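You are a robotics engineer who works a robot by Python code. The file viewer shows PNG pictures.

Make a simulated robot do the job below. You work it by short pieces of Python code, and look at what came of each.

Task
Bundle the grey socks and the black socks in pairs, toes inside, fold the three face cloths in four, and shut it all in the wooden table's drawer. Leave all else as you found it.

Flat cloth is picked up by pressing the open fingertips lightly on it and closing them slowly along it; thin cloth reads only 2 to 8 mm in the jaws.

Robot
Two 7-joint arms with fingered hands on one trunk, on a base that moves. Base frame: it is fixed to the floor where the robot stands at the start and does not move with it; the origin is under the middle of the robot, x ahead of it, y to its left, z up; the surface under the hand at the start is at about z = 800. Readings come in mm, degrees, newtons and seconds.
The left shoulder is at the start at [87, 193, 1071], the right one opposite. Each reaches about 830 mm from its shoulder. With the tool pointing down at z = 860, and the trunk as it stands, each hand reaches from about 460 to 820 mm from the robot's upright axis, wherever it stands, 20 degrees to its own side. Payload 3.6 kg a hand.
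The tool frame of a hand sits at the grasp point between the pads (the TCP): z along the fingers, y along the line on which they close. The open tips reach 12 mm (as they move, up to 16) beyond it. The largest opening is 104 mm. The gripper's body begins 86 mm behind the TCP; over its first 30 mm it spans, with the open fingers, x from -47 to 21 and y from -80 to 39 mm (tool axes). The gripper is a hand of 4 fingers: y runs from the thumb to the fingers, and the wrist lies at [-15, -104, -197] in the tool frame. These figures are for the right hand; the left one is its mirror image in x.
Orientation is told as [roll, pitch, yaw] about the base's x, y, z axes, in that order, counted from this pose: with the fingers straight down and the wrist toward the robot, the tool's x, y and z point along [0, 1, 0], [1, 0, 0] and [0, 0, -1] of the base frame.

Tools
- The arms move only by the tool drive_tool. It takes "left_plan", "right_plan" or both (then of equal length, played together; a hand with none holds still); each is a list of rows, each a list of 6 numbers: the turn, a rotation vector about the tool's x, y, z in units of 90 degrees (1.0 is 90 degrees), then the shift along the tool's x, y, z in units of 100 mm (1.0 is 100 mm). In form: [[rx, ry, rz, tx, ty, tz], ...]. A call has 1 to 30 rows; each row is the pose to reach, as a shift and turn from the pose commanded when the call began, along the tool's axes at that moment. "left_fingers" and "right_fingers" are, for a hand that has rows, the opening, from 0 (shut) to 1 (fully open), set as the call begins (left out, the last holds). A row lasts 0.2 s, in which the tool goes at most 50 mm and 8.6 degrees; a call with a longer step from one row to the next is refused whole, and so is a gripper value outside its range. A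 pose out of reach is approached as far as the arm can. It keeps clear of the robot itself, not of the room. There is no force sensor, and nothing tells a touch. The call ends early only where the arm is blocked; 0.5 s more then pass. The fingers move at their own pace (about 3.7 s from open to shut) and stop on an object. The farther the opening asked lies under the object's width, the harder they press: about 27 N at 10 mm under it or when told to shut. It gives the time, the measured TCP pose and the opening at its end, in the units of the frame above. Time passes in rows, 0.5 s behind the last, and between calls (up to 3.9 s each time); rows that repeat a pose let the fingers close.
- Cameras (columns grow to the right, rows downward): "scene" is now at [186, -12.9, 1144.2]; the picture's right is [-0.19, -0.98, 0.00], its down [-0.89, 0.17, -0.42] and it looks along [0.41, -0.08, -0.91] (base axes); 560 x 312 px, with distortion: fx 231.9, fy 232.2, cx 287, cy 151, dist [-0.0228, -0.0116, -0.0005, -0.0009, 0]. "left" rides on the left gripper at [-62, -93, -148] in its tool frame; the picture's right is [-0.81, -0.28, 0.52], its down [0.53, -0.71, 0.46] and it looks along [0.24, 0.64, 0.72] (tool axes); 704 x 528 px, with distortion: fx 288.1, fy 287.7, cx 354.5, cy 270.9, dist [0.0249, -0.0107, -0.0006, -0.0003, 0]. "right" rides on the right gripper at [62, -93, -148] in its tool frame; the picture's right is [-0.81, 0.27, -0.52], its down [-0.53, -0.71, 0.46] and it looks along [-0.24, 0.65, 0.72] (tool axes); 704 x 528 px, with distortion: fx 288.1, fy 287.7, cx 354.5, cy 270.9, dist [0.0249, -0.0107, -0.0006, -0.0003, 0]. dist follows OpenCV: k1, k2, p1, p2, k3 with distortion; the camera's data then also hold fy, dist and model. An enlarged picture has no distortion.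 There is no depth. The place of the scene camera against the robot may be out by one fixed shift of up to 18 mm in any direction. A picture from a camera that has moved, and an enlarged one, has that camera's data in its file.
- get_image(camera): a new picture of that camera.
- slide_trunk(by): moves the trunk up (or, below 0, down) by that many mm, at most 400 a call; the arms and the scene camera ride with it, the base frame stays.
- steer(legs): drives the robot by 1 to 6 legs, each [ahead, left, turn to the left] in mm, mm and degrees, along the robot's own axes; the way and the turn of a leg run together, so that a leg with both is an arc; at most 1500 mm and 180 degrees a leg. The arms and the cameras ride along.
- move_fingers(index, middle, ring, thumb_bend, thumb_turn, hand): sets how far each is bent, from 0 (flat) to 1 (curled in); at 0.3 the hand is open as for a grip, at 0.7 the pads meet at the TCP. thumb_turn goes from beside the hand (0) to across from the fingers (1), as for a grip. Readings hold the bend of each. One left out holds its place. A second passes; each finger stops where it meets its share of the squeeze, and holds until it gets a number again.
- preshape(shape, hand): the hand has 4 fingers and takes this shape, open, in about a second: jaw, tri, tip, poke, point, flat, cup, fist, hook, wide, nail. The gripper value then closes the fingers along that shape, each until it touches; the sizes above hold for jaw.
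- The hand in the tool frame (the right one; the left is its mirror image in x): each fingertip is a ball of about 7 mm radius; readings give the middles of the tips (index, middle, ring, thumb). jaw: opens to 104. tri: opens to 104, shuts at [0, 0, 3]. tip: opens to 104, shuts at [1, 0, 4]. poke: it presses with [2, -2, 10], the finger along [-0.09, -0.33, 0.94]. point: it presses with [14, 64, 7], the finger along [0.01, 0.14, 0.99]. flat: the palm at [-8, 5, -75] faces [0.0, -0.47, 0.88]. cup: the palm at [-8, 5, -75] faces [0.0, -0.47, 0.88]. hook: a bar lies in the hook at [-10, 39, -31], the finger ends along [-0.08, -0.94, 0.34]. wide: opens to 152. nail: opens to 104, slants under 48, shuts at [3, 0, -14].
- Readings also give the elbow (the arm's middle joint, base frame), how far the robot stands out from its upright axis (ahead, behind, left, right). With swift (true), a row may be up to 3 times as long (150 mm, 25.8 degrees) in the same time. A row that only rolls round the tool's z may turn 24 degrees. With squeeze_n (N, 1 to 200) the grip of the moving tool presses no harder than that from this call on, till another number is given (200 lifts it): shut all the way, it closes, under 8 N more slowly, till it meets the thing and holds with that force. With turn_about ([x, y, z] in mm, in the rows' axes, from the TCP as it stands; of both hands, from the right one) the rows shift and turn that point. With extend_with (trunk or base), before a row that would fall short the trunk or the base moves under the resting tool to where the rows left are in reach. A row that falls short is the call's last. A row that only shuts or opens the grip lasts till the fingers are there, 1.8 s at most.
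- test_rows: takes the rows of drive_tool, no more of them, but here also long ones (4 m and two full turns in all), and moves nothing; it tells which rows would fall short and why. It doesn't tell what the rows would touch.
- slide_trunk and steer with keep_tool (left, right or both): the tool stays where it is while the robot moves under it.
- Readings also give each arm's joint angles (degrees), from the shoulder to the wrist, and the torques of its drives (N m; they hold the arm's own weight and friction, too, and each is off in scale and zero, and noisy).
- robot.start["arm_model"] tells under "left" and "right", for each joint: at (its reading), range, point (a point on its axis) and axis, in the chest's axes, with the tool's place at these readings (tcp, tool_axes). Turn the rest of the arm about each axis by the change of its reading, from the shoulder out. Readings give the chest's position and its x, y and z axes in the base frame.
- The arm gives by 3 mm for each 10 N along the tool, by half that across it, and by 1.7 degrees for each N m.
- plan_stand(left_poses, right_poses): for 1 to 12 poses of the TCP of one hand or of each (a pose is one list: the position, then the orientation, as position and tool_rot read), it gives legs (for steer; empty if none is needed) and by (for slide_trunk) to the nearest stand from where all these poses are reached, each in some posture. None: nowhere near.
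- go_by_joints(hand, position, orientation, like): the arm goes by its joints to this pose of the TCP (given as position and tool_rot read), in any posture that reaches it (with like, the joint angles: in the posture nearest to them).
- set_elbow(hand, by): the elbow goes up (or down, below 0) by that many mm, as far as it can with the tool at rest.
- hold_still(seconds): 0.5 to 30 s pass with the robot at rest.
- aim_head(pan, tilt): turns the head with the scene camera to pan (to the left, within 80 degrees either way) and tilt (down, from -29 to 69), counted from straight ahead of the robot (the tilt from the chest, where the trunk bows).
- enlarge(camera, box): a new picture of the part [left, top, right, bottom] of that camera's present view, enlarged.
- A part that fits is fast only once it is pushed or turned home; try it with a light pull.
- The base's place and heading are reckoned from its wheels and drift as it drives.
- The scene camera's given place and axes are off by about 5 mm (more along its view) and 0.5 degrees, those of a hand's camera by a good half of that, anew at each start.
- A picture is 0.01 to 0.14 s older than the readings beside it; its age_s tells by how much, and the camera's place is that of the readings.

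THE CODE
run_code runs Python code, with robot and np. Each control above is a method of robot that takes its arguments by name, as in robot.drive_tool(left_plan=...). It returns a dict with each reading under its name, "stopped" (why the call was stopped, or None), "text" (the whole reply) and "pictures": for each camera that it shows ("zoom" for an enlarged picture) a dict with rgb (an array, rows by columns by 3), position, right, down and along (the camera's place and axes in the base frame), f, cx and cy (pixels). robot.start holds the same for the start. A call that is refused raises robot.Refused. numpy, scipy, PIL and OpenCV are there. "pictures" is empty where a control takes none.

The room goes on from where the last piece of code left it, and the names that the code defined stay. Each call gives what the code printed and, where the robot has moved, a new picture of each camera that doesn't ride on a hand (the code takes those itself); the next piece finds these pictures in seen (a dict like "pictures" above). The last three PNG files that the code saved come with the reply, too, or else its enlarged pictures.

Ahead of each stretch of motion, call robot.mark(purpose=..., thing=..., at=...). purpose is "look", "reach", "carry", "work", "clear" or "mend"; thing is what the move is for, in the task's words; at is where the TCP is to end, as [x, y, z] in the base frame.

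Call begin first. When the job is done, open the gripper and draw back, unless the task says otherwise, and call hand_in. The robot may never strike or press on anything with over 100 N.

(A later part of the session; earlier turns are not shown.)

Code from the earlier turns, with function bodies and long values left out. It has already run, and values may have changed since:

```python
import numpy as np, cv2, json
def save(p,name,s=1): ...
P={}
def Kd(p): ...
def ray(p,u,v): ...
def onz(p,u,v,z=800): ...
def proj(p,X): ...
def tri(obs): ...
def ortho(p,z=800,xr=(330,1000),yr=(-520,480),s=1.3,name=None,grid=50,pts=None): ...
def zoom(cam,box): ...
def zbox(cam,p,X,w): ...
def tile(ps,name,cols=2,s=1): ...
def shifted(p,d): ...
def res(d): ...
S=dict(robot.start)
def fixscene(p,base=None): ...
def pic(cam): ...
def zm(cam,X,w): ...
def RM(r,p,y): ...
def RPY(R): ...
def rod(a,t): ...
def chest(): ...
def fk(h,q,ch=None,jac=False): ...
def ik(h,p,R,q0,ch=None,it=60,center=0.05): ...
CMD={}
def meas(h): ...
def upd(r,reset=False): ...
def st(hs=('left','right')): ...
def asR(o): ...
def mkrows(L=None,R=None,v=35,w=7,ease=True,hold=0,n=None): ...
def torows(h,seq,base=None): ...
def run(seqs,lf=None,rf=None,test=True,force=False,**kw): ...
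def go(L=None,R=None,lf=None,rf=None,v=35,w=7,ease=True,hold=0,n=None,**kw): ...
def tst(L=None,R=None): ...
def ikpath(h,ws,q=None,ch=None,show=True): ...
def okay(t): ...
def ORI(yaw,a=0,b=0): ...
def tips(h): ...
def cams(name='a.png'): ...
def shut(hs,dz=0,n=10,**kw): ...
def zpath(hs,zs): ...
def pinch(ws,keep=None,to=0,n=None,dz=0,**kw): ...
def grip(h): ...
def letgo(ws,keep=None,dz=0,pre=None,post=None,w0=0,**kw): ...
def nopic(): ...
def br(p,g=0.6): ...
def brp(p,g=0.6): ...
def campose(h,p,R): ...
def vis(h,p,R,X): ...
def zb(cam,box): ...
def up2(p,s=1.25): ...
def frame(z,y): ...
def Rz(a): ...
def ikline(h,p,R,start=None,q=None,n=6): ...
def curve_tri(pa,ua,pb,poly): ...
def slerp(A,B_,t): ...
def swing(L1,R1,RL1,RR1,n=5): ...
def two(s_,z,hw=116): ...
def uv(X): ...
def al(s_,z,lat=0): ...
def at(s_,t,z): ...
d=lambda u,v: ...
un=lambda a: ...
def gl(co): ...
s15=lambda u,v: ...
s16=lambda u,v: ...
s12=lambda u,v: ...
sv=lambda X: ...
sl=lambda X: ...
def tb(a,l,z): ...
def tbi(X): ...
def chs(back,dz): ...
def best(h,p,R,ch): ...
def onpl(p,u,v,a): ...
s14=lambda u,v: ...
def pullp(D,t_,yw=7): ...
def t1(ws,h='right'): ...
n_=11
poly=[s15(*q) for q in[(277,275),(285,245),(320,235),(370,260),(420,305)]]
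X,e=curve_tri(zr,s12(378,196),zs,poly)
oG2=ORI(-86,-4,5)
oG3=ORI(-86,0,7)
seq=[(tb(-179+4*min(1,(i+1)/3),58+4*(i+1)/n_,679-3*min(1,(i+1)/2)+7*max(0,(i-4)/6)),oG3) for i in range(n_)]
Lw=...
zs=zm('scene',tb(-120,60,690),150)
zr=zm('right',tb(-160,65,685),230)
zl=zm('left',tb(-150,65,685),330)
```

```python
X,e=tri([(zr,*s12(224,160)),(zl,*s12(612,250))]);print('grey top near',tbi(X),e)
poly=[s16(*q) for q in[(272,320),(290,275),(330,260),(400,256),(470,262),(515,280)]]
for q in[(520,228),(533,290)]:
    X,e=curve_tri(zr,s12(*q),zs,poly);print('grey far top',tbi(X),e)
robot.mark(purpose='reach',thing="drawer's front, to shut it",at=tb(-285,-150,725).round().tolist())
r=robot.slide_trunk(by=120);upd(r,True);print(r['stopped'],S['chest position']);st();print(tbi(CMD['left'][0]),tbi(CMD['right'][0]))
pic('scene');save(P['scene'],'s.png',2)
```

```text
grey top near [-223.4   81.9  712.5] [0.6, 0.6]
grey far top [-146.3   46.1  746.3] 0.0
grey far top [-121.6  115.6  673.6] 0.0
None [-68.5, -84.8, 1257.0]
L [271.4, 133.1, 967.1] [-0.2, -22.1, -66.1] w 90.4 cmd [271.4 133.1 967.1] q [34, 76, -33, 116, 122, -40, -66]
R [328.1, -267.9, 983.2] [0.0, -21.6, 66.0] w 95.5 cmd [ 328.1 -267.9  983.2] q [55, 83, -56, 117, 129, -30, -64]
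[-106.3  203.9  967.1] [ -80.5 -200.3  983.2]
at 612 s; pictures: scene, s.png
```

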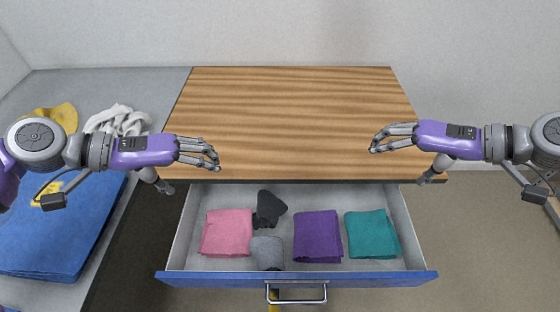

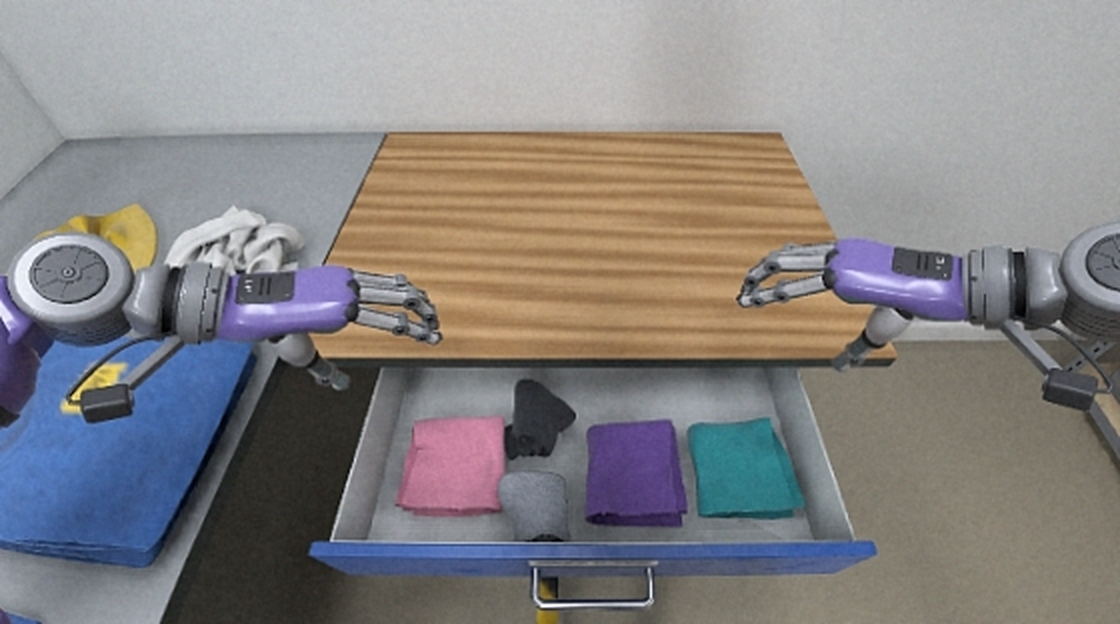

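```python
ps=P['scene'];print('panel',[tbi(onz(ps,u/2,v/2,768)) for u,v in[(309,555),(877,555)]])
push=[(tb(-278,-150,728),ORI(24,-34)),(tb(-170,-148,722),ORI(16,-44)),(tb(-26,-146,718),ORI(10,-52))]
cands={'A':[(tb(-190,-215,895),ORI(58,-28)),(tb(-288,-200,815),ORI(46,-30)),(tb(-298,-160,745),ORI(30,-32))],
'B':[(tb(-130,-170,880),ORI(35,-24)),(tb(-270,-160,812),ORI(24,-26)),(tb(-298,-152,748),ORI(22,-30))],
'C':[(tb(-70,-150,900),ORI(25,-20)),(tb(-200,-150,825),ORI(18,-22)),(tb(-290,-150,795),ORI(18,-24)),(tb(-298,-150,748),ORI(20,-30))]}
for k_,c_ in cands.items():
    print(k_,t1(c_+push));sq=mkrows(R=c_+push)['right'];ikpath('right',sq[::3]+sq[-1:])
```

```text
panel [array([-252.5,  320.6,  768. ]), array([-248.3, -329.3,  768. ])]
A every row is in reach
r [318.0, -272.0, 975.0] [-0.0, -22.0, 65.0] err 0 margin 26 [37, 84, -40, 118, 130, -28, -67] elbow [27.0, -580.0, 1209.0]
r [244.0, -290.0, 914.0] [-0.0, -27.0, 60.0] err 51 margin 1 [128, 98, -146, 124, 163, -17, -118] elbow [-26.0, -587.0, 1219.0]
r [155.0, -288.0, 852.0] [-0.0, -29.0, 51.0] err 110 margin 1 [142, 146, -146, 126, 109, -40, -89] elbow [-216.0, -479.0, 1097.0]
r [111.0, -262.0, 772.0] [-0.0, -31.0, 37.0] err 262 margin 1 [134, 146, -146, 127, 128, -20, -122] elbow [-235.0, -480.0, 1124.0]
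r [161.0, -228.0, 725.0] [-0.0, -38.0, 21.0] err 473 margin 1 [144, 146, -146, 141, 125, -5, -149] elbow [-210.0, -478.0, 1088.0]
r [269.0, -219.0, 721.0] [-0.0, -46.0, 15.0] err 753 margin 1 [138, 146, -146, 140, 24, 68, -104] elbow [-226.0, -480.0, 1110.0]
r [365.0, -211.0, 718.0] [-0.0, -51.0, 11.0] err 513 margin 1 [167, 146, -146, 127, -163, -15, -171] elbow [-133.0, -472.0, 1028.0]
r [378.0, -210.0, 718.0] [-0.0, -52.0, 10.0] err 522 margin 1 [168, 146, -146, 126, -163, -16, -171] elbow [-127.0, -471.0, 1025.0]
B every row is in reach
r [327.0, -264.0, 973.0] [-0.0, -22.0, 63.0] err 0 margin 26 [40, 82, -42, 118, 122, -27, -59] elbow [33.0, -577.0, 1199.0]
r [298.0, -245.0, 906.0] [-0.0, -23.0, 44.0] err 0 margin 16 [-2, 65, -11, 128, 51, -21, -1] elbow [-35.0, -555.0, 1110.0]
r [231.0, -242.0, 856.0] [-0.0, -25.0, 31.0] err 0 margin 11 [-23, 40, -2, 133, 24, -21, 3] elbow [-160.0, -484.0, 1054.0]
r [135.0, -242.0, 810.0] [-0.0, -26.0, 24.0] err 0 margin 15 [-41, 25, -3, 129, 13, -2, -3] elbow [-255.0, -425.0, 1087.0]
r [133.0, -232.0, 727.0] [-0.0, -35.0, 24.0] err 0 margin 36 [-30, 24, -13, 102, 14, 22, -6] elbow [-223.0, -410.0, 1040.0]
r [236.0, -223.0, 722.0] [-0.0, -44.0, 16.0] err 0 margin 39 [-14, 16, -13, 90, 17, 27, -8] elbow [-169.0, -368.0, 983.0]
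r [337.0, -213.0, 719.0] [-0.0, -50.0, 12.0] err 0 margin 35 [3, 12, -15, 76, 20, 30, -10] elbow [-89.0, -337.0, 948.0]
r [378.0, -210.0, 718.0] [-0.0, -52.0, 10.0] err 0 margin 34 [11, 11, -17, 67, 23, 34, -12] elbow [-49.0, -326.0, 942.0]
C every row is in reach
r [329.0, -262.0, 978.0] [0.0, -21.0, 63.0] err 0 margin 25 [43, 82, -44, 119, 120, -28, -56] elbow [35.0, -577.0, 1200.0]
r [334.0, -229.0, 941.0] [0.0, -21.0, 44.0] err 0 margin 16 [35, 75, -43, 128, 40, -23, 25] elbow [37.0, -566.0, 1157.0]
r [334.0, -217.0, 895.0] [-0.0, -20.0, 25.0] err 0 margin 13 [18, 56, -32, 131, 6, -44, 46] elbow [6.0, -523.0, 1063.0]
r [242.0, -224.0, 841.0] [-0.0, -22.0, 20.0] err 0 margin 11 [-9, 50, -26, 133, -25, -38, 59] elbow [-94.0, -511.0, 1052.0]
r [131.0, -233.0, 806.0] [0.0, -23.0, 18.0] err 0 margin 14 [-38, 35, -15, 130, -64, -21, 78] elbow [-225.0, -462.0, 1086.0]
r [129.0, -233.0, 728.0] [-0.0, -34.0, 24.0] err 0 margin 25 [-31, 2, 8, 103, -52, 31, 47] elbow [-255.0, -305.0, 1030.0]
r [233.0, -223.0, 722.0] [-0.0, -44.0, 16.0] err 0 margin 22 [-15, -1, 6, 91, -35, 30, 31] elbow [-188.0, -286.0, 978.0]
r [337.0, -213.0, 719.0] [-0.0, -50.0, 12.0] err 0 margin 22 [2, -1, 4, 76, -23, 31, 19] elbow [-102.0, -275.0, 944.0]
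r [378.0, -210.0, 718.0] [-0.0, -52.0, 10.0] err 0 margin 23 [9, 0, 1, 67, -12, 33, 10] elbow [-61.0, -276.0, 938.0]
at 612 s; pictures: scene
```

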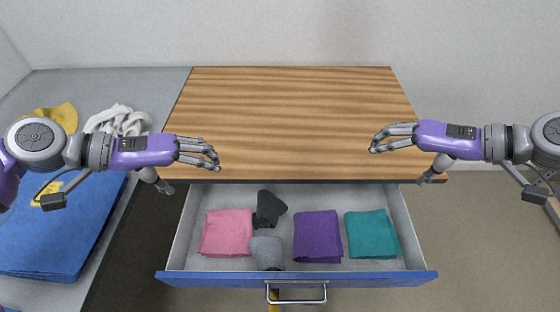

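```python
import inspect
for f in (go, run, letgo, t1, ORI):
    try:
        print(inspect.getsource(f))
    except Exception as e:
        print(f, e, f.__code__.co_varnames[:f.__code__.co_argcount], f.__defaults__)
st()
print(tbi(meas('right')[0]) if isinstance(meas('right'),tuple) else meas('right'))
pic('scene'); save(P['scene'],'s_now',2)
pic('right'); save(P['right'],'r_now',1)
pic('left'); save(P['left'],'l_now',1)
```

```text
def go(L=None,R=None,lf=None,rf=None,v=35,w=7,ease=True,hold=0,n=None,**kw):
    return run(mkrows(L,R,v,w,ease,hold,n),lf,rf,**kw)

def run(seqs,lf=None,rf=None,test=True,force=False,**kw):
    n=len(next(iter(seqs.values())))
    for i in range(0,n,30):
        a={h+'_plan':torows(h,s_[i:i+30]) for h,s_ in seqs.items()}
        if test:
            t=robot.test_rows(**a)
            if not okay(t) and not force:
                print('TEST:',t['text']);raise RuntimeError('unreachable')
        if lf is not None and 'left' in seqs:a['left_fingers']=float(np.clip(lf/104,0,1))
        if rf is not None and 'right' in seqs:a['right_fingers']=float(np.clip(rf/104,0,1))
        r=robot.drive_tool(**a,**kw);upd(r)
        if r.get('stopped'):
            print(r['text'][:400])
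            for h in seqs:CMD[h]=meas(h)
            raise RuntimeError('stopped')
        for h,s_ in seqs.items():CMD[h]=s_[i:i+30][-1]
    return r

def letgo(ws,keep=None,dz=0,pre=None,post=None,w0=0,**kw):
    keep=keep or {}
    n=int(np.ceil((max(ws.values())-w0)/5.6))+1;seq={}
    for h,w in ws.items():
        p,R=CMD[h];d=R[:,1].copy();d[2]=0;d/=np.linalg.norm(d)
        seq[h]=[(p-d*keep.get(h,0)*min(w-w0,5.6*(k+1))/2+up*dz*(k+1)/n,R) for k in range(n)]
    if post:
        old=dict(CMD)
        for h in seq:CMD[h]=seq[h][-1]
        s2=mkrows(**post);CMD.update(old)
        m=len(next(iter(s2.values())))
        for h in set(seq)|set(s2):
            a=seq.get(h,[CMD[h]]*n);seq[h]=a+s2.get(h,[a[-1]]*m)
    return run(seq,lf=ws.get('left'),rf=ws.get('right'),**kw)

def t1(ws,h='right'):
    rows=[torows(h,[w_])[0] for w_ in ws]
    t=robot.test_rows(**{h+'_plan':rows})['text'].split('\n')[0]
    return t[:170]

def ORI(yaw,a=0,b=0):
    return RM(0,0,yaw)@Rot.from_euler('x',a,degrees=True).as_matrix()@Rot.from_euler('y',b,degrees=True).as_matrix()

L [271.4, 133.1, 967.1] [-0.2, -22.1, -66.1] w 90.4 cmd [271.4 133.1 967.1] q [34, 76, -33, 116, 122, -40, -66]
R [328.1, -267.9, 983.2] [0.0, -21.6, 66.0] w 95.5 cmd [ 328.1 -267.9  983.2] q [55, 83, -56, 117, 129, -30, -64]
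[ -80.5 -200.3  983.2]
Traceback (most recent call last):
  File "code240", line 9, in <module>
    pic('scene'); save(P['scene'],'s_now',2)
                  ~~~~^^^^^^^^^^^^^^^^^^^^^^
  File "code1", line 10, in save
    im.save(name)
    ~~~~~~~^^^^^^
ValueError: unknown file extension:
at 612 s; pictures: none, as the robot has not moved
```

```python
save(P['scene'],'s_now.png',2)
pic('right'); save(P['right'],'r_now.png',1)
pic('left'); save(P['left'],'l_now.png',1)
```

```text
at 612 s; pictures: s_now.png, r_now.png, l_now.png
```

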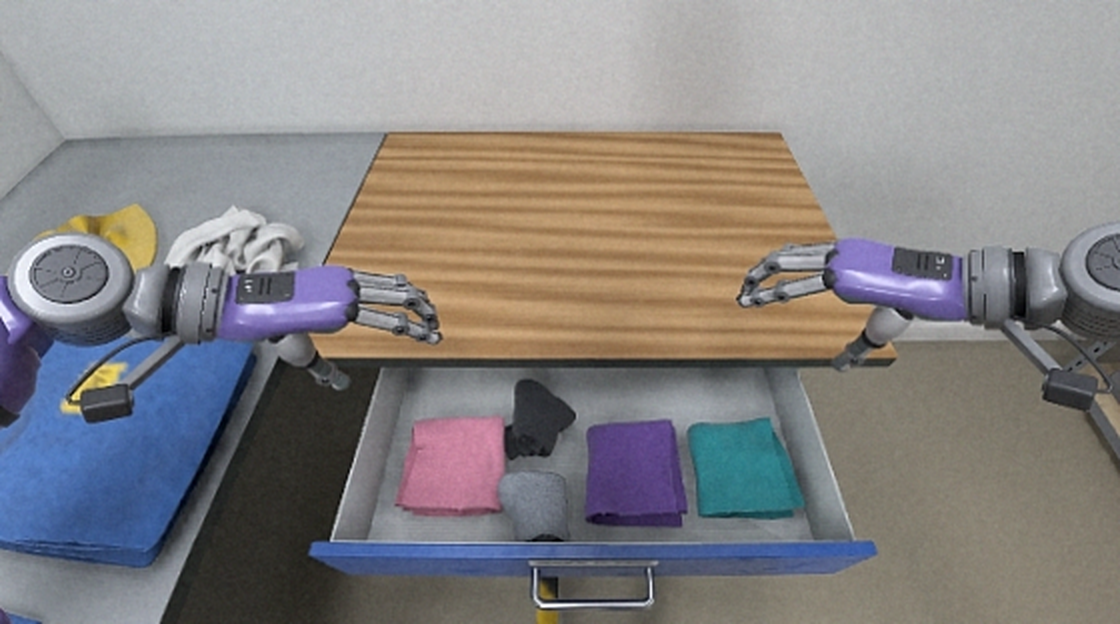

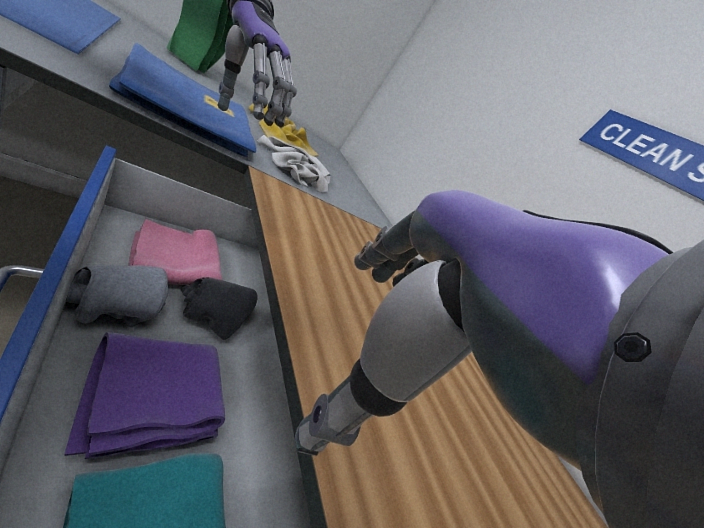

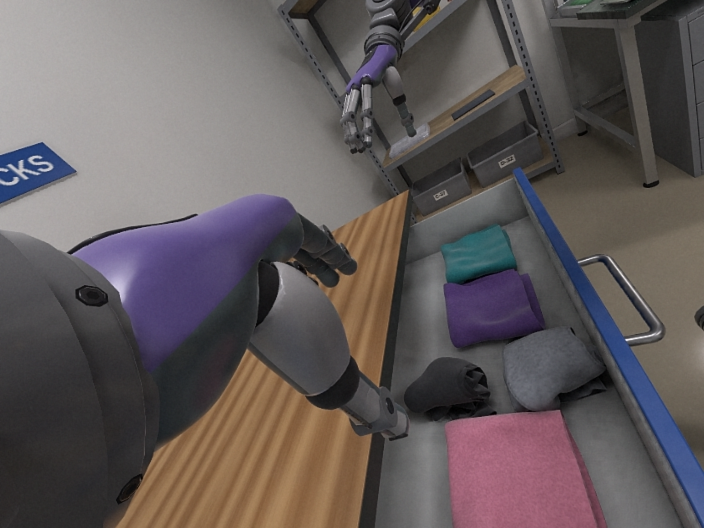

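```python
print(t1(cands['B']+push))
ikpath('right',cands['B']+push)
robot.mark(purpose='reach',thing="front of the wooden table's drawer",at=[float(x) for x in cands['B'][-1][0]])
r=go(R=cands['B'],rf=0,v=24,w=5)
st()
print(np.round(tbi(meas('right')[0]),1))
print([np.round(tbi(t_),1) for t_ in tips('right')])
pic('right'); save(P['right'],'r_now.png',1)
pic('left'); save(P['left'],'l_now.png',1)
```

```text
every row is in reach
r [276.0, -241.0, 880.0] [0.0, -24.0, 35.0] err 0 margin 13 [55, 79, -90, 131, 139, 30, -79] elbow [41.0, -571.0, 1181.0]
r [136.0, -242.0, 812.0] [0.0, -26.0, 24.0] err 0 margin 15 [13, 70, -81, 129, 106, 57, -68] elbow [-22.0, -559.0, 1119.0]
r [108.0, -236.0, 748.0] [-0.0, -30.0, 22.0] err 0 margin 33 [0, 58, -71, 111, 90, 57, -58] elbow [-69.0, -528.0, 1069.0]
r [127.0, -233.0, 728.0] [0.0, -34.0, 24.0] err 0 margin 41 [-2, 53, -65, 103, 80, 53, -50] elbow [-79.0, -513.0, 1052.0]
r [235.0, -223.0, 722.0] [-0.0, -44.0, 16.0] err 0 margin 54 [5, 41, -55, 90, 76, 51, -43] elbow [-66.0, -465.0, 1003.0]
r [378.0, -210.0, 718.0] [-0.0, -52.0, 10.0] err 0 margin 49 [22, 26, -50, 67, 69, 48, -33] elbow [4.0, -390.0, 961.0]
L [271.6, 133.3, 969.0] [0.0, -22.1, -66.1] w 90.4 cmd [271.4 133.1 967.1] q [34, 76, -33, 117, 122, -40, -66]
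R [107.5, -235.5, 749.5] [0.1, -30.3, 22.0] w 25.7 cmd [ 107.5 -236.4  748. ] q [-38, 20, -8, 112, 8, 15, -2]
[-298.  -151.1  749.5]
[array([-251.2, -130.3,  774.3]), array([-290.5, -160. ,  748. ]), array([-285.6, -177. ,  750.3]), array([-304.8, -152.7,  742.4])]
at 618 s; pictures: scene, r_now.png, l_now.png
```

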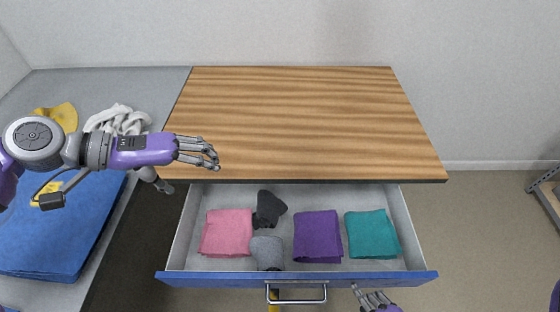

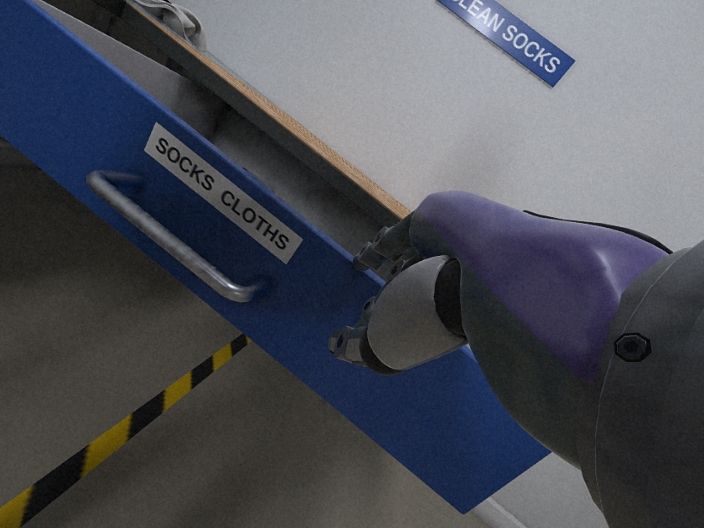

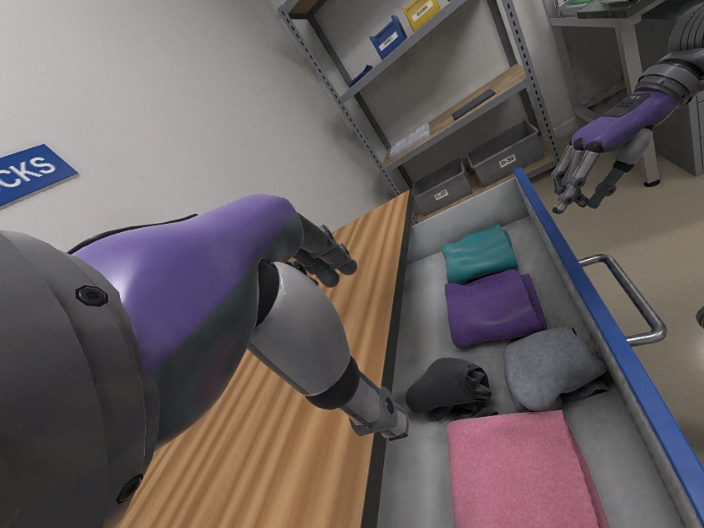

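```python
print({k_:S[k_] for k_ in S if 'right' in k_ and ('bend' in k_ or 'finger' in k_ or 'open' in k_)})
w_=(tb(-310,-152,757),ORI(22,-30))
print(t1([w_]))
robot.mark(purpose='mend',thing="fingertip resting on the drawer's front",at=[float(x) for x in w_[0]])
r=go(R=[w_],rf=0,v=8,hold=3)
st()
print(np.round(tbi(meas('right')[0]),1))
print([np.round(tbi(t_),1) for t_ in tips('right')])
pic('right'); save(P['right'],'r_now.png',1)
pic('left'); save(P['left'],'l_now.png',1)
```

```text
{'right_bend': [0.32, 0.71, 0.71, 0.69, 1.0], 'right_fingertips': [[5.7, 56.4, 4.3], [-10.7, 3.0, 3.5], [-28.5, 3.8, 1.3], [0.5, -9.6, 2.6]]}
every row is in reach
L [271.6, 133.3, 968.9] [0.0, -22.1, -66.1] w 90.4 cmd [271.4 133.1 967.1] q [34, 76, -33, 117, 122, -40, -66]
R [95.6, -236.3, 758.5] [0.1, -30.2, 22.0] w 0.0 cmd [  95.6 -237.3  757. ] q [-41, 20, -7, 114, 7, 16, -2]
[-309.9 -151.   758.5]
[array([-305.6, -142.6,  757.9]), array([-303.1, -160.1,  756.4]), array([-298.1, -176.3,  760.7]), array([-313.5, -150.7,  753.3])]
at 622 s; pictures: scene, r_now.png, l_now.png
```

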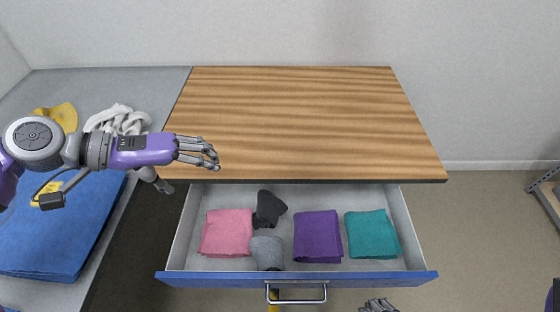

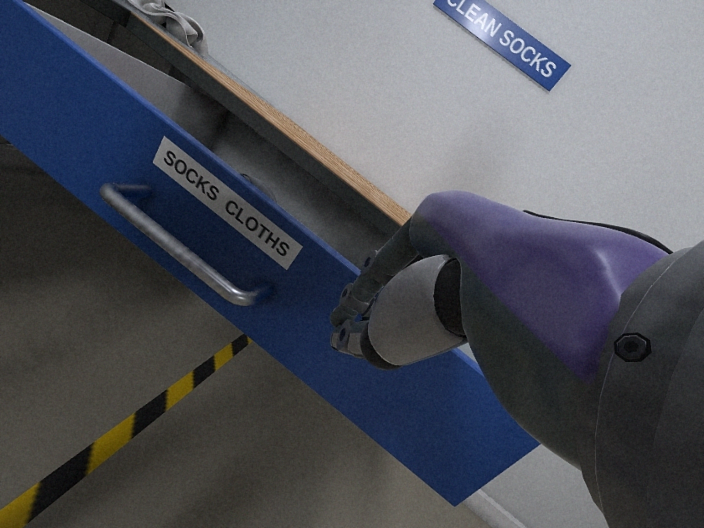

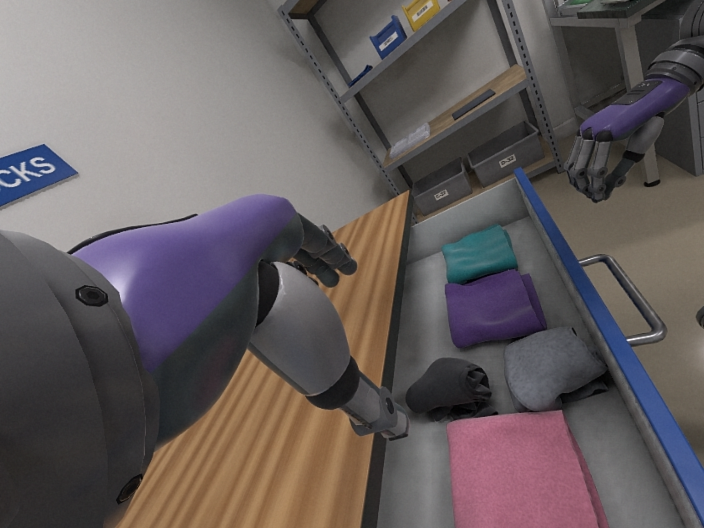

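```python
push2=[(tb(-282,-150,728),ORI(22,-35)),(tb(-170,-148,720),ORI(15,-45)),(tb(-36,-146,714),ORI(8,-54))]
print(t1(push2))
robot.mark(purpose='work',thing="push the wooden table's drawer shut",at=[float(x) for x in push2[-1][0]])
r=go(R=push2,rf=0,v=16,w=4)
st()
print(np.round(tbi(meas('right')[0]),1))
print([np.round(tbi(t_),1) for t_ in tips('right')])
print({k_:S[k_] for k_ in S if 'right' in k_ and ('bend' in k_ or 'finger' in k_ or 'torq' in k_)})
pic('right'); save(P['right'],'r_now.png',1)
pic('left'); save(P['left'],'l_now.png',1)
pic('scene'); save(P['scene'],'s_now.png',2)
```

```text
every row is in reach
L [271.5, 133.4, 969.0] [0.0, -22.1, -66.1] w 90.4 cmd [271.4 133.1 967.1] q [34, 76, -33, 117, 122, -40, -66]
R [367.5, -209.7, 715.7] [-0.2, -54.1, 8.0] w 0.0 cmd [ 368.3 -210.3  714. ] q [9, 4, -7, 66, 8, 37, -4]
[ -36.8 -145.3  715.7]
[array([ -31.7, -139.7,  718.5]), array([ -32.3, -156.4,  715.2]), array([ -33.3, -172.2,  718.3]), array([ -35.7, -145.6,  713.8])]
{'right_bend': [0.7, 0.72, 0.71, 0.7, 1.0], 'right_fingertips': [[5.3, 5.4, 2.7], [-11.3, 1.8, 3.4], [-27.0, 3.1, 0.0], [-0.3, -0.9, 2.0]], 'right_joint torques': [5.64, 0.55, 0.6, 5.99, 0.1, 1.05, 0.0]}
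at 627 s; pictures: scene, r_now.png, l_now.png, s_now.png
```

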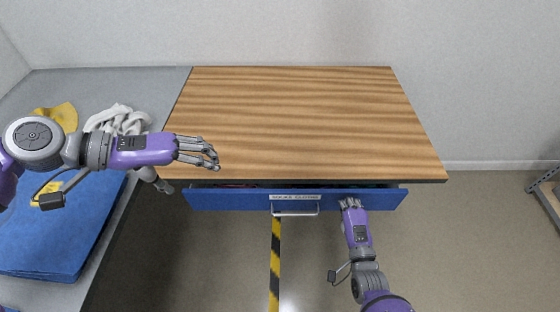

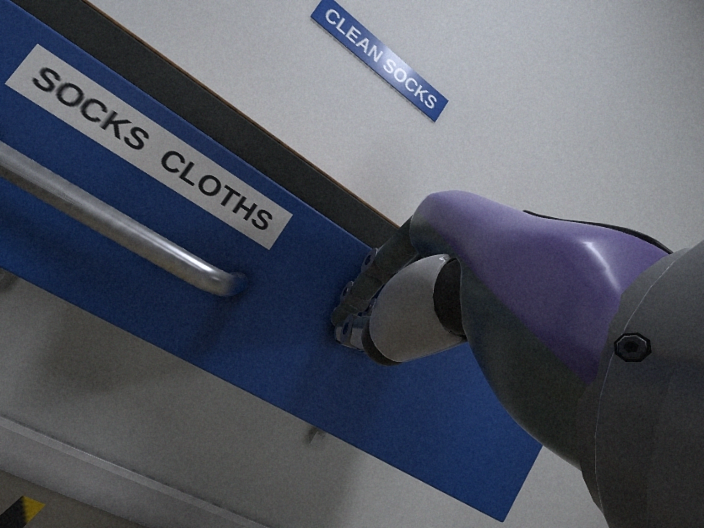

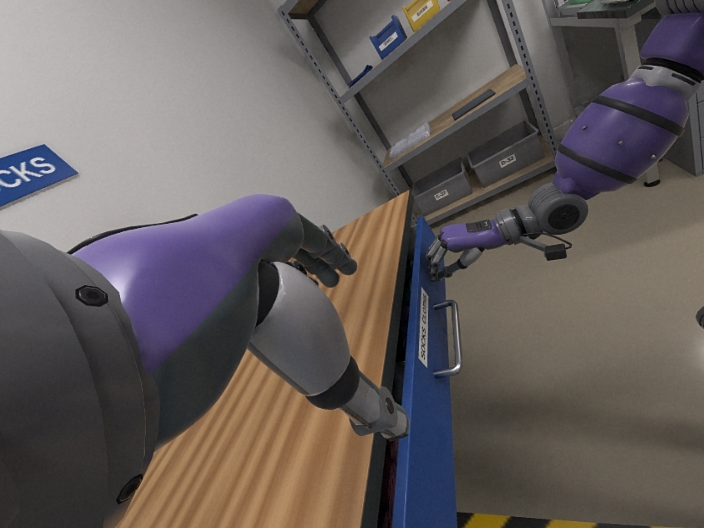

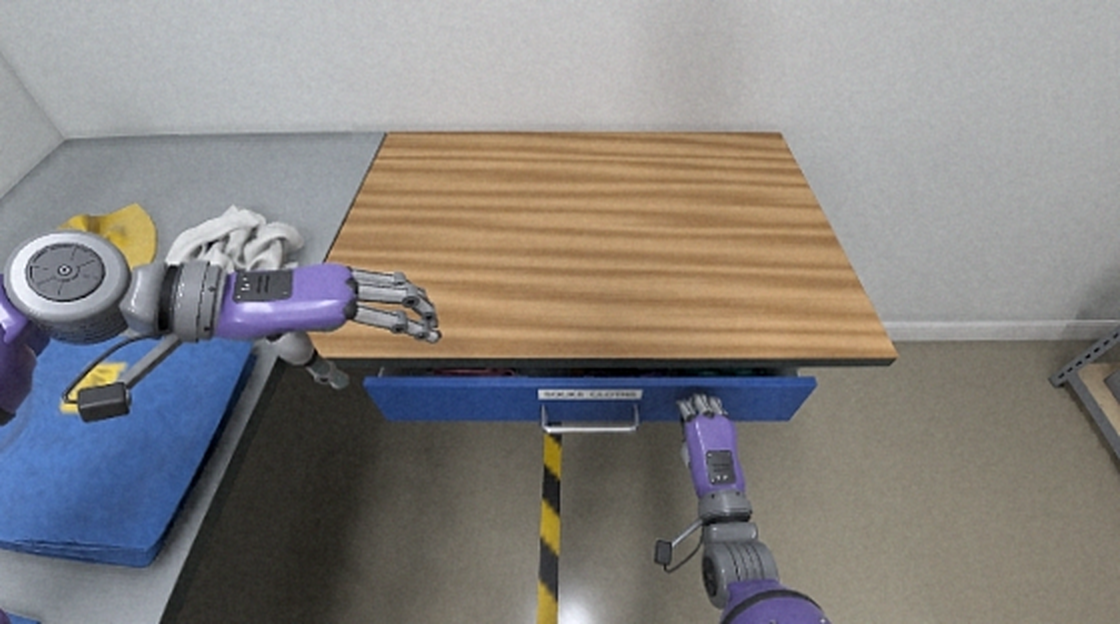

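```python
z1=zm('scene',tb(-15,-328,770),200); save(z1,'z1.png',1)
z2=zm('left',tb(-15,-328,770),200); save(z2,'z2.png',1)
z3=zm('scene',tb(-15,300,770),200); save(z3,'z3.png',1)
```

```text
at 627 s; pictures: z1.png, z2.png, z3.png
```

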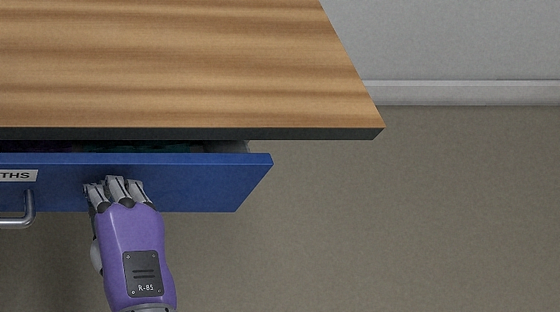

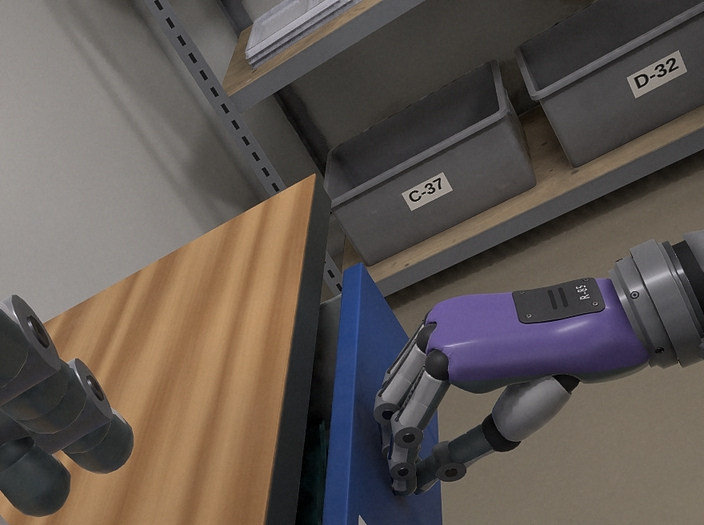

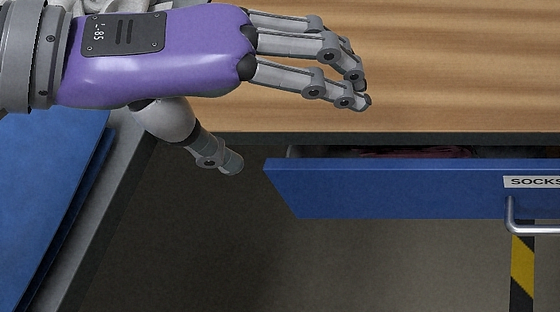

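```python
print('scene: table top edge',np.round(tbi(onz(z1,260,127,800)),1),'bottom edge',np.round(tbi(onz(z1,260,139.5,770)),1))
print('scene: panel top back',np.round(tbi(onz(z1,260,153,768)),1),'top front',np.round(tbi(onz(z1,260,164.5,768)),1),'bottom',np.round(tbi(onz(z1,230,212,650)),1))
print('left: table corner',np.round(tbi(onz(z2,316,173,800)),1),'bottom',np.round(tbi(onz(z2,331,205,770)),1))
print('left: panel top back',np.round(tbi(onz(z2,343,269,768)),1),'top front',np.round(tbi(onz(z2,361,263,768)),1))
print('left: table edge',np.round(tbi(onz(z2,267,520,800)),1),'panel back',np.round(tbi(onz(z2,323,520,768)),1),'front',np.round(tbi(onz(z2,347,520,768)),1))
import cv2
from PIL import Image
Image.fromarray(cv2.resize(z1['rgb'][100:230,180:400],None,fx=5,fy=5,interpolation=cv2.INTER_CUBIC)).save('c1.png')
```

```text
scene: table top edge [  -1.2 -309.4  800. ] bottom edge [   2.  -322.2  770. ]
scene: panel top back [ -13.7 -318.   768. ] top front [ -27.8 -313.6  768. ] bottom [ -26.7 -323.8  650. ]
left: table corner [   7.5 -442.4  800. ] bottom [  11.2 -443.7  770. ]
left: panel top back [  -5.4 -330.4  768. ] top front [ -19.7 -326.3  768. ]
left: table edge [ 5.00e-01 -4.24e+01  8.00e+02] panel back [-10.1 -68.7 768. ] front [-24.2 -62.4 768. ]
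at 627 s; pictures: c1.png
```

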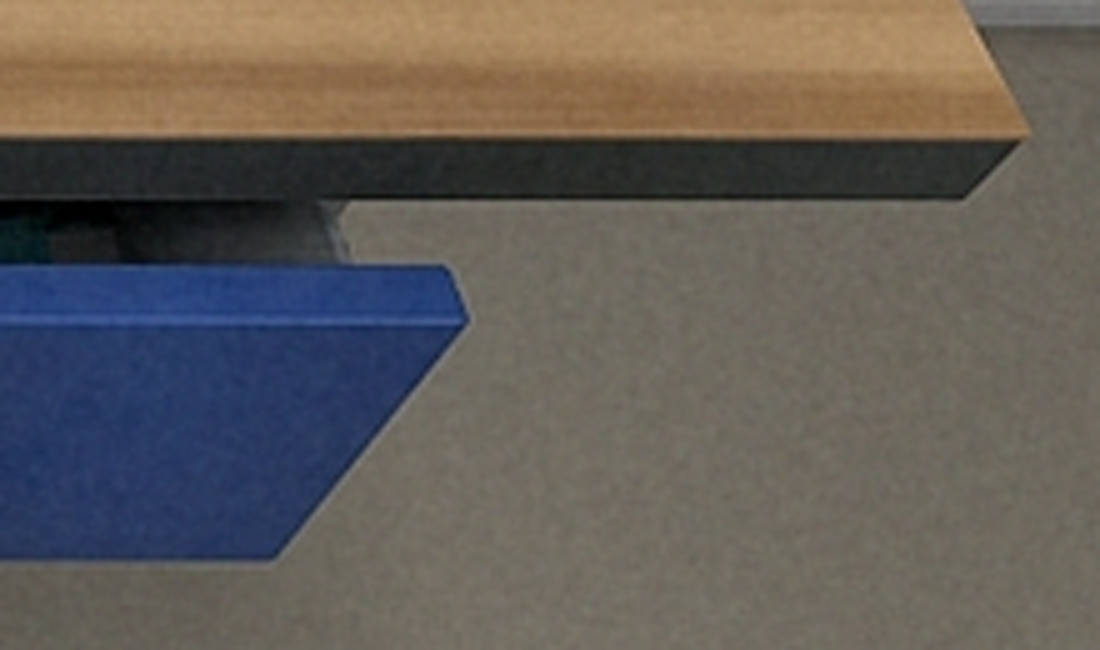

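```python
w_=(tb(-5,-146,714),ORI(8,-54))
robot.mark(purpose='work',thing="push the wooden table's drawer home",at=[float(x) for x in w_[0]])
r=go(R=[w_],rf=0,v=7)
st()
print(np.round(tbi(meas('right')[0]),1))
print([np.round(tbi(t_),1) for t_ in tips('right')])
print({k_:S[k_] for k_ in S if 'right' in k_ and ('bend' in k_ or 'finger' in k_ or 'torq' in k_)})
pic('right'); pic('left'); pic('scene')
z1=zm('scene',tb(-15,-328,770),200); save(z1,'z1.png',2)
z2=zm('left',tb(-15,-328,770),200); save(z2,'z2.png',1)
save(P['right'],'r_now.png',1)
```

```text
L [271.2, 133.3, 969.0] [0.0, -22.1, -66.1] w 90.4 cmd [271.4 133.1 967.1] q [34, 76, -33, 117, 122, -40, -66]
R [397.1, -207.5, 715.8] [-0.1, -54.1, 8.0] w 0.0 cmd [ 399.2 -208.   714. ] q [14, 4, -8, 61, 8, 36, -4]
[  -7.1 -145.4  715.8]
[array([  -2. , -139.8,  718.6]), array([  -2.6, -156.5,  715.3]), array([  -3.6, -172.2,  718.3]), array([  -6. , -145.6,  713.9])]
{'right_bend': [0.71, 0.72, 0.71, 0.7, 1.0], 'right_fingertips': [[5.3, 5.4, 2.7], [-11.3, 1.8, 3.4], [-27.0, 3.1, 0.0], [-0.3, -0.9, 2.0]], 'right_joint torques': [7.78, 0.94, 0.68, 6.51, 0.11, 1.02, -0.04]}
at 629 s; pictures: scene, z1.png, z2.png, r_now.png
```

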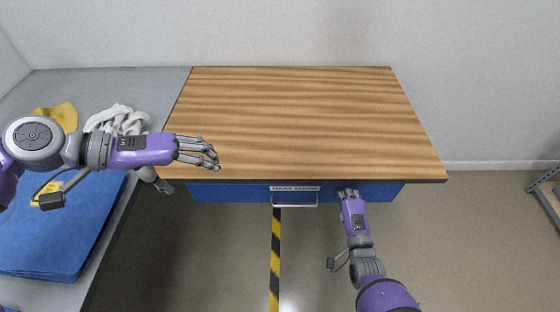

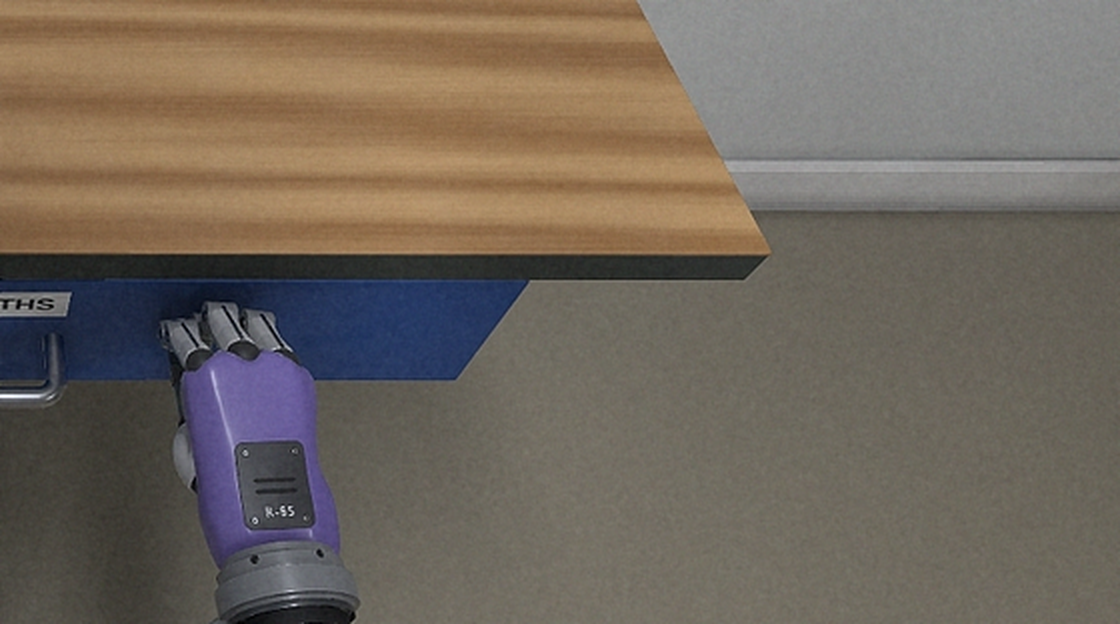

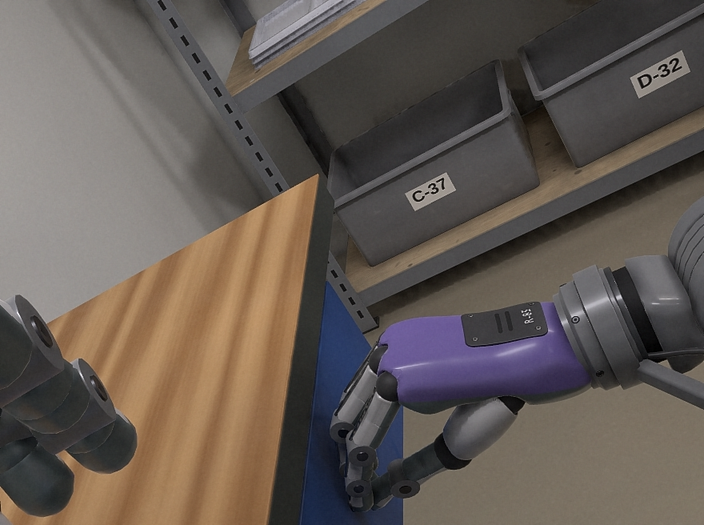

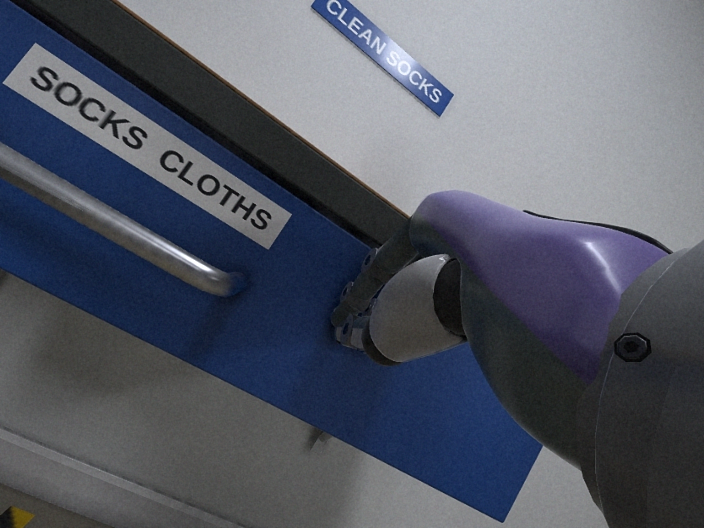

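```python
print('scene: table top edge',np.round(tbi(onz(z1,260,127,800)),1),'panel bottom',np.round(tbi(onz(z1,228,189.5,650)),1))
p0=robot.start['pictures']
print(p0.keys())
save(p0['scene'],'s0.png',2)
save(P['scene'],'s_now.png',2)
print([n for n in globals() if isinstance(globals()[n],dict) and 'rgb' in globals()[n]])
```

```text
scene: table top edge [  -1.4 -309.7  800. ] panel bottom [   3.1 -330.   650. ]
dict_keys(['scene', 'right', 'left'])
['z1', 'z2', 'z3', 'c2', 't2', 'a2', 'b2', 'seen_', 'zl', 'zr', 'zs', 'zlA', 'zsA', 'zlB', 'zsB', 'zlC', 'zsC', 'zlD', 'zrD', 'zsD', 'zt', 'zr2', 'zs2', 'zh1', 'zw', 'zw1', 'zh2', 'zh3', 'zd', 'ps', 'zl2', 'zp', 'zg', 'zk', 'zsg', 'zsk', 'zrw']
at 629 s; pictures: s0.png, s_now.png
```

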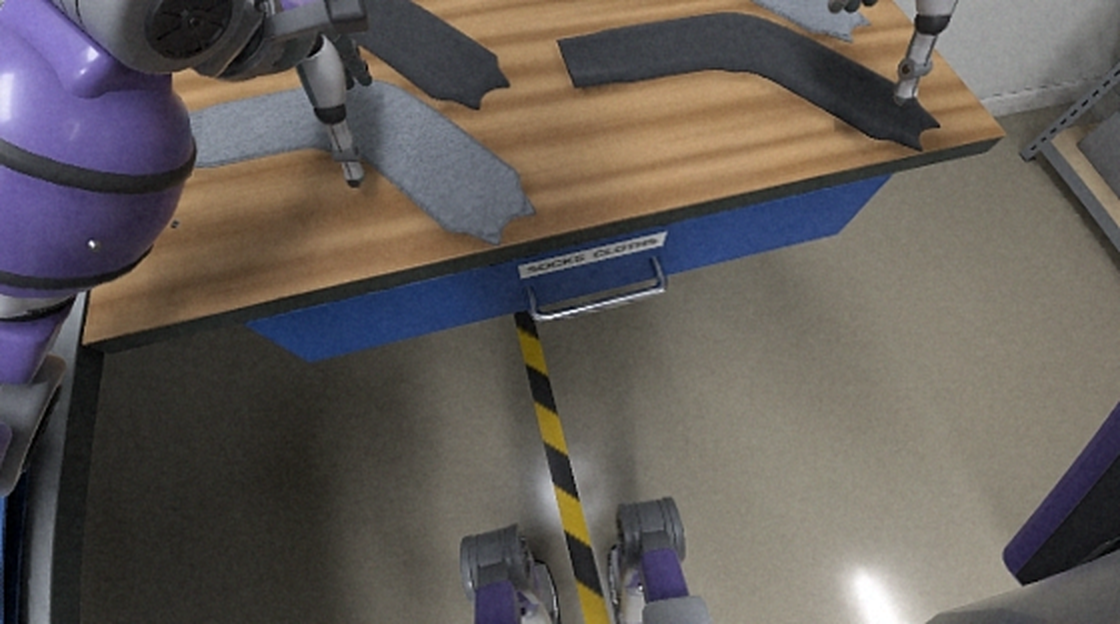

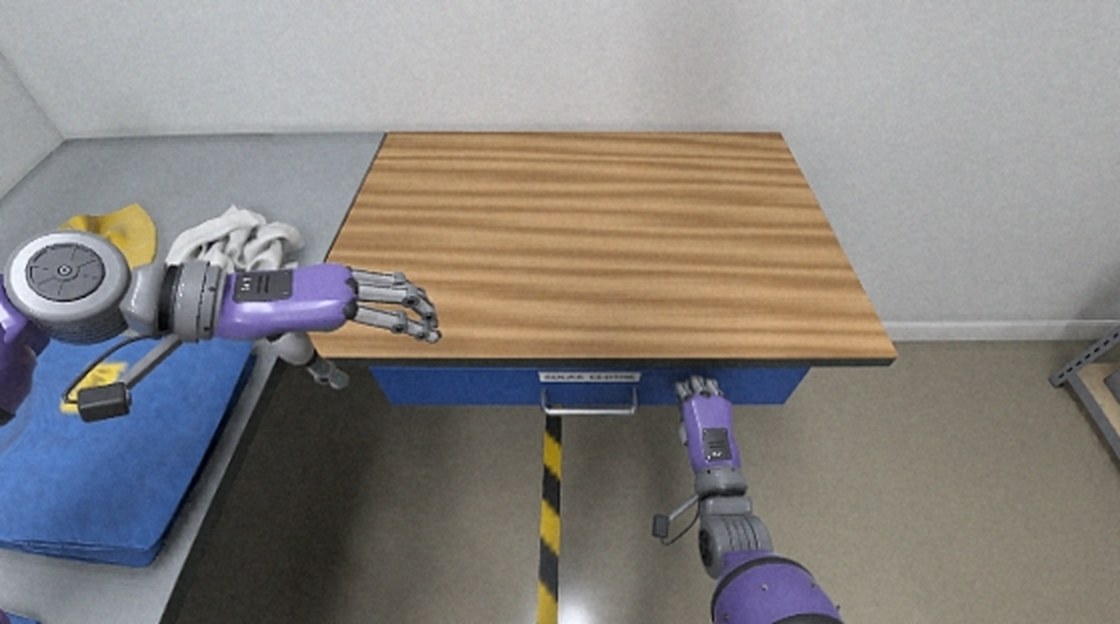

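```python
def edge_v(p,u,v0,v1,fn):
    im=p['rgb'].astype(float); g=fn(im[v0:v1,u-2:u+3]).mean(1)
    dg=np.abs(np.diff(g)); i=dg.argmax(); lo=max(0,i-1); hi=min(len(dg),i+2)
    return v0+0.5+(dg[lo:hi]*np.arange(lo,hi)).sum()/dg[lo:hi].sum()
blue=lambda x:x[...,2]-x[...,0]
red=lambda x:x[...,0]
s0=p0['scene']
def lineab(p,us,vr,fn,z):
    pts=[]
    for u in us:
        vc=int(round(vr(u))); v=edge_v(p,u,vc-4,vc+5,fn); pts.append(tbi(onz(p,u,v,z)))
    pts=np.array(pts); return np.polyfit(pts[:,1],pts[:,0],1),pts
A0,pa=lineab(s0,[140,170,200,290,320,350,380,410],lambda u:np.interp(u,[43,500],[172,68]),red,800)
B0,pb=lineab(s0,[165,185,205,225,245,350,370,390,410],lambda u:np.interp(u,[156,419],[180.5,117]),blue,650)
print('start',A0,B0,'panel behind edge at l=0: %.1f'%(B0[1]-A0[1]))
s1=P['scene']
A1,pa1=lineab(s1,[200,230,260,290,320,350,380,410],lambda u:179,red,800)
B1,pb1=lineab(s1,[205,220,235,250,325,335,375,385],lambda u:202,blue,650)
print('now',A1,B1,'panel behind edge at l=0: %.1f'%(B1[1]-A1[1]))
print(np.round(pa[:,0],1),np.round(pb[:,0],1),np.round(pa1[:,0],1),np.round(pb1[:,0],1))
print(s0['position'],s1['position'],tbi(np.array(s0['position'])),tbi(np.array(s1['position'])))
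```

```text
start [3.13904467e-03 1.75703530e+01] [2.29622333e-03 2.28243270e+01] panel behind edge at l=0: 5.3
now [-0.00797738 -2.49121599] [-0.00923662  1.74534436] panel behind edge at l=0: 4.2
[18.5 18.3 17.8 17.6 17.5 17.2 16.8 17. ] [23.1 23.1 23.4 23.5 23.7 22.  22.1 22.3 22.3] [-4.5 -4.1 -3.5 -2.5 -1.7 -1.  -0.7  0. ] [ 0.   0.7 -1.1 -0.4  1.6  2.1  5.2  5.4]
[ 186.   -12.9 1144.2] [  34.07022486  -71.36235796 1351.19745176] [-202.6   64.8 1144.2] [-358.6   18.2 1351.2]
at 629 s; pictures: none, as the robot has not moved
```

```python
w_=(tb(-2,-146,714),ORI(8,-54))
robot.mark(purpose='work',thing="press the wooden table's drawer home",at=[float(x) for x in w_[0]])
r=go(R=[w_],rf=0,v=7,n=1)
print(np.round(tbi(meas('right')[0]),1))
print([np.round(tbi(t_),1) for t_ in tips('right')])
print({k_:S[k_] for k_ in S if 'right' in k_ and ('bend' in k_ or 'finger' in k_ or 'torq' in k_)})
pic('scene')
z1b=zm('scene',tb(-15,-328,770),200); save(z1b,'z1.png',2)
for z_ in (z1,z1b):
    ve=np.mean([edge_v(z_,u,122,132,red) for u in (200,230,260,300)]); vb=np.mean([edge_v(z_,u,184,195,blue) for u in (170,185,200,215)])
    print(round(ve,2),round(vb,2),np.round(tbi(onz(z_,200,vb,650))[0]-tbi(onz(z_,230,ve,800))[0],2))
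```

```text
[  -6.5 -145.4  716.2]
[array([  -1.5, -139.5,  718.6]), array([  -3.3, -156.3,  715.5]), array([  -3. , -172.3,  718.8]), array([  -5.4, -145.7,  714.3])]
{'right_bend': [0.71, 0.72, 0.71, 0.7, 1.0], 'right_fingertips': [[5.6, 5.1, 2.9], [-11.1, 0.9, 2.5], [-27.0, 3.1, 0.0], [-0.3, -0.9, 2.0]], 'right_joint torques': [10.92, 0.45, 0.99, 6.83, 0.19, 0.71, -0.04]}
126.75 189.63 4.0
126.69 189.59 4.1
at 629 s; pictures: scene, z1.png
```

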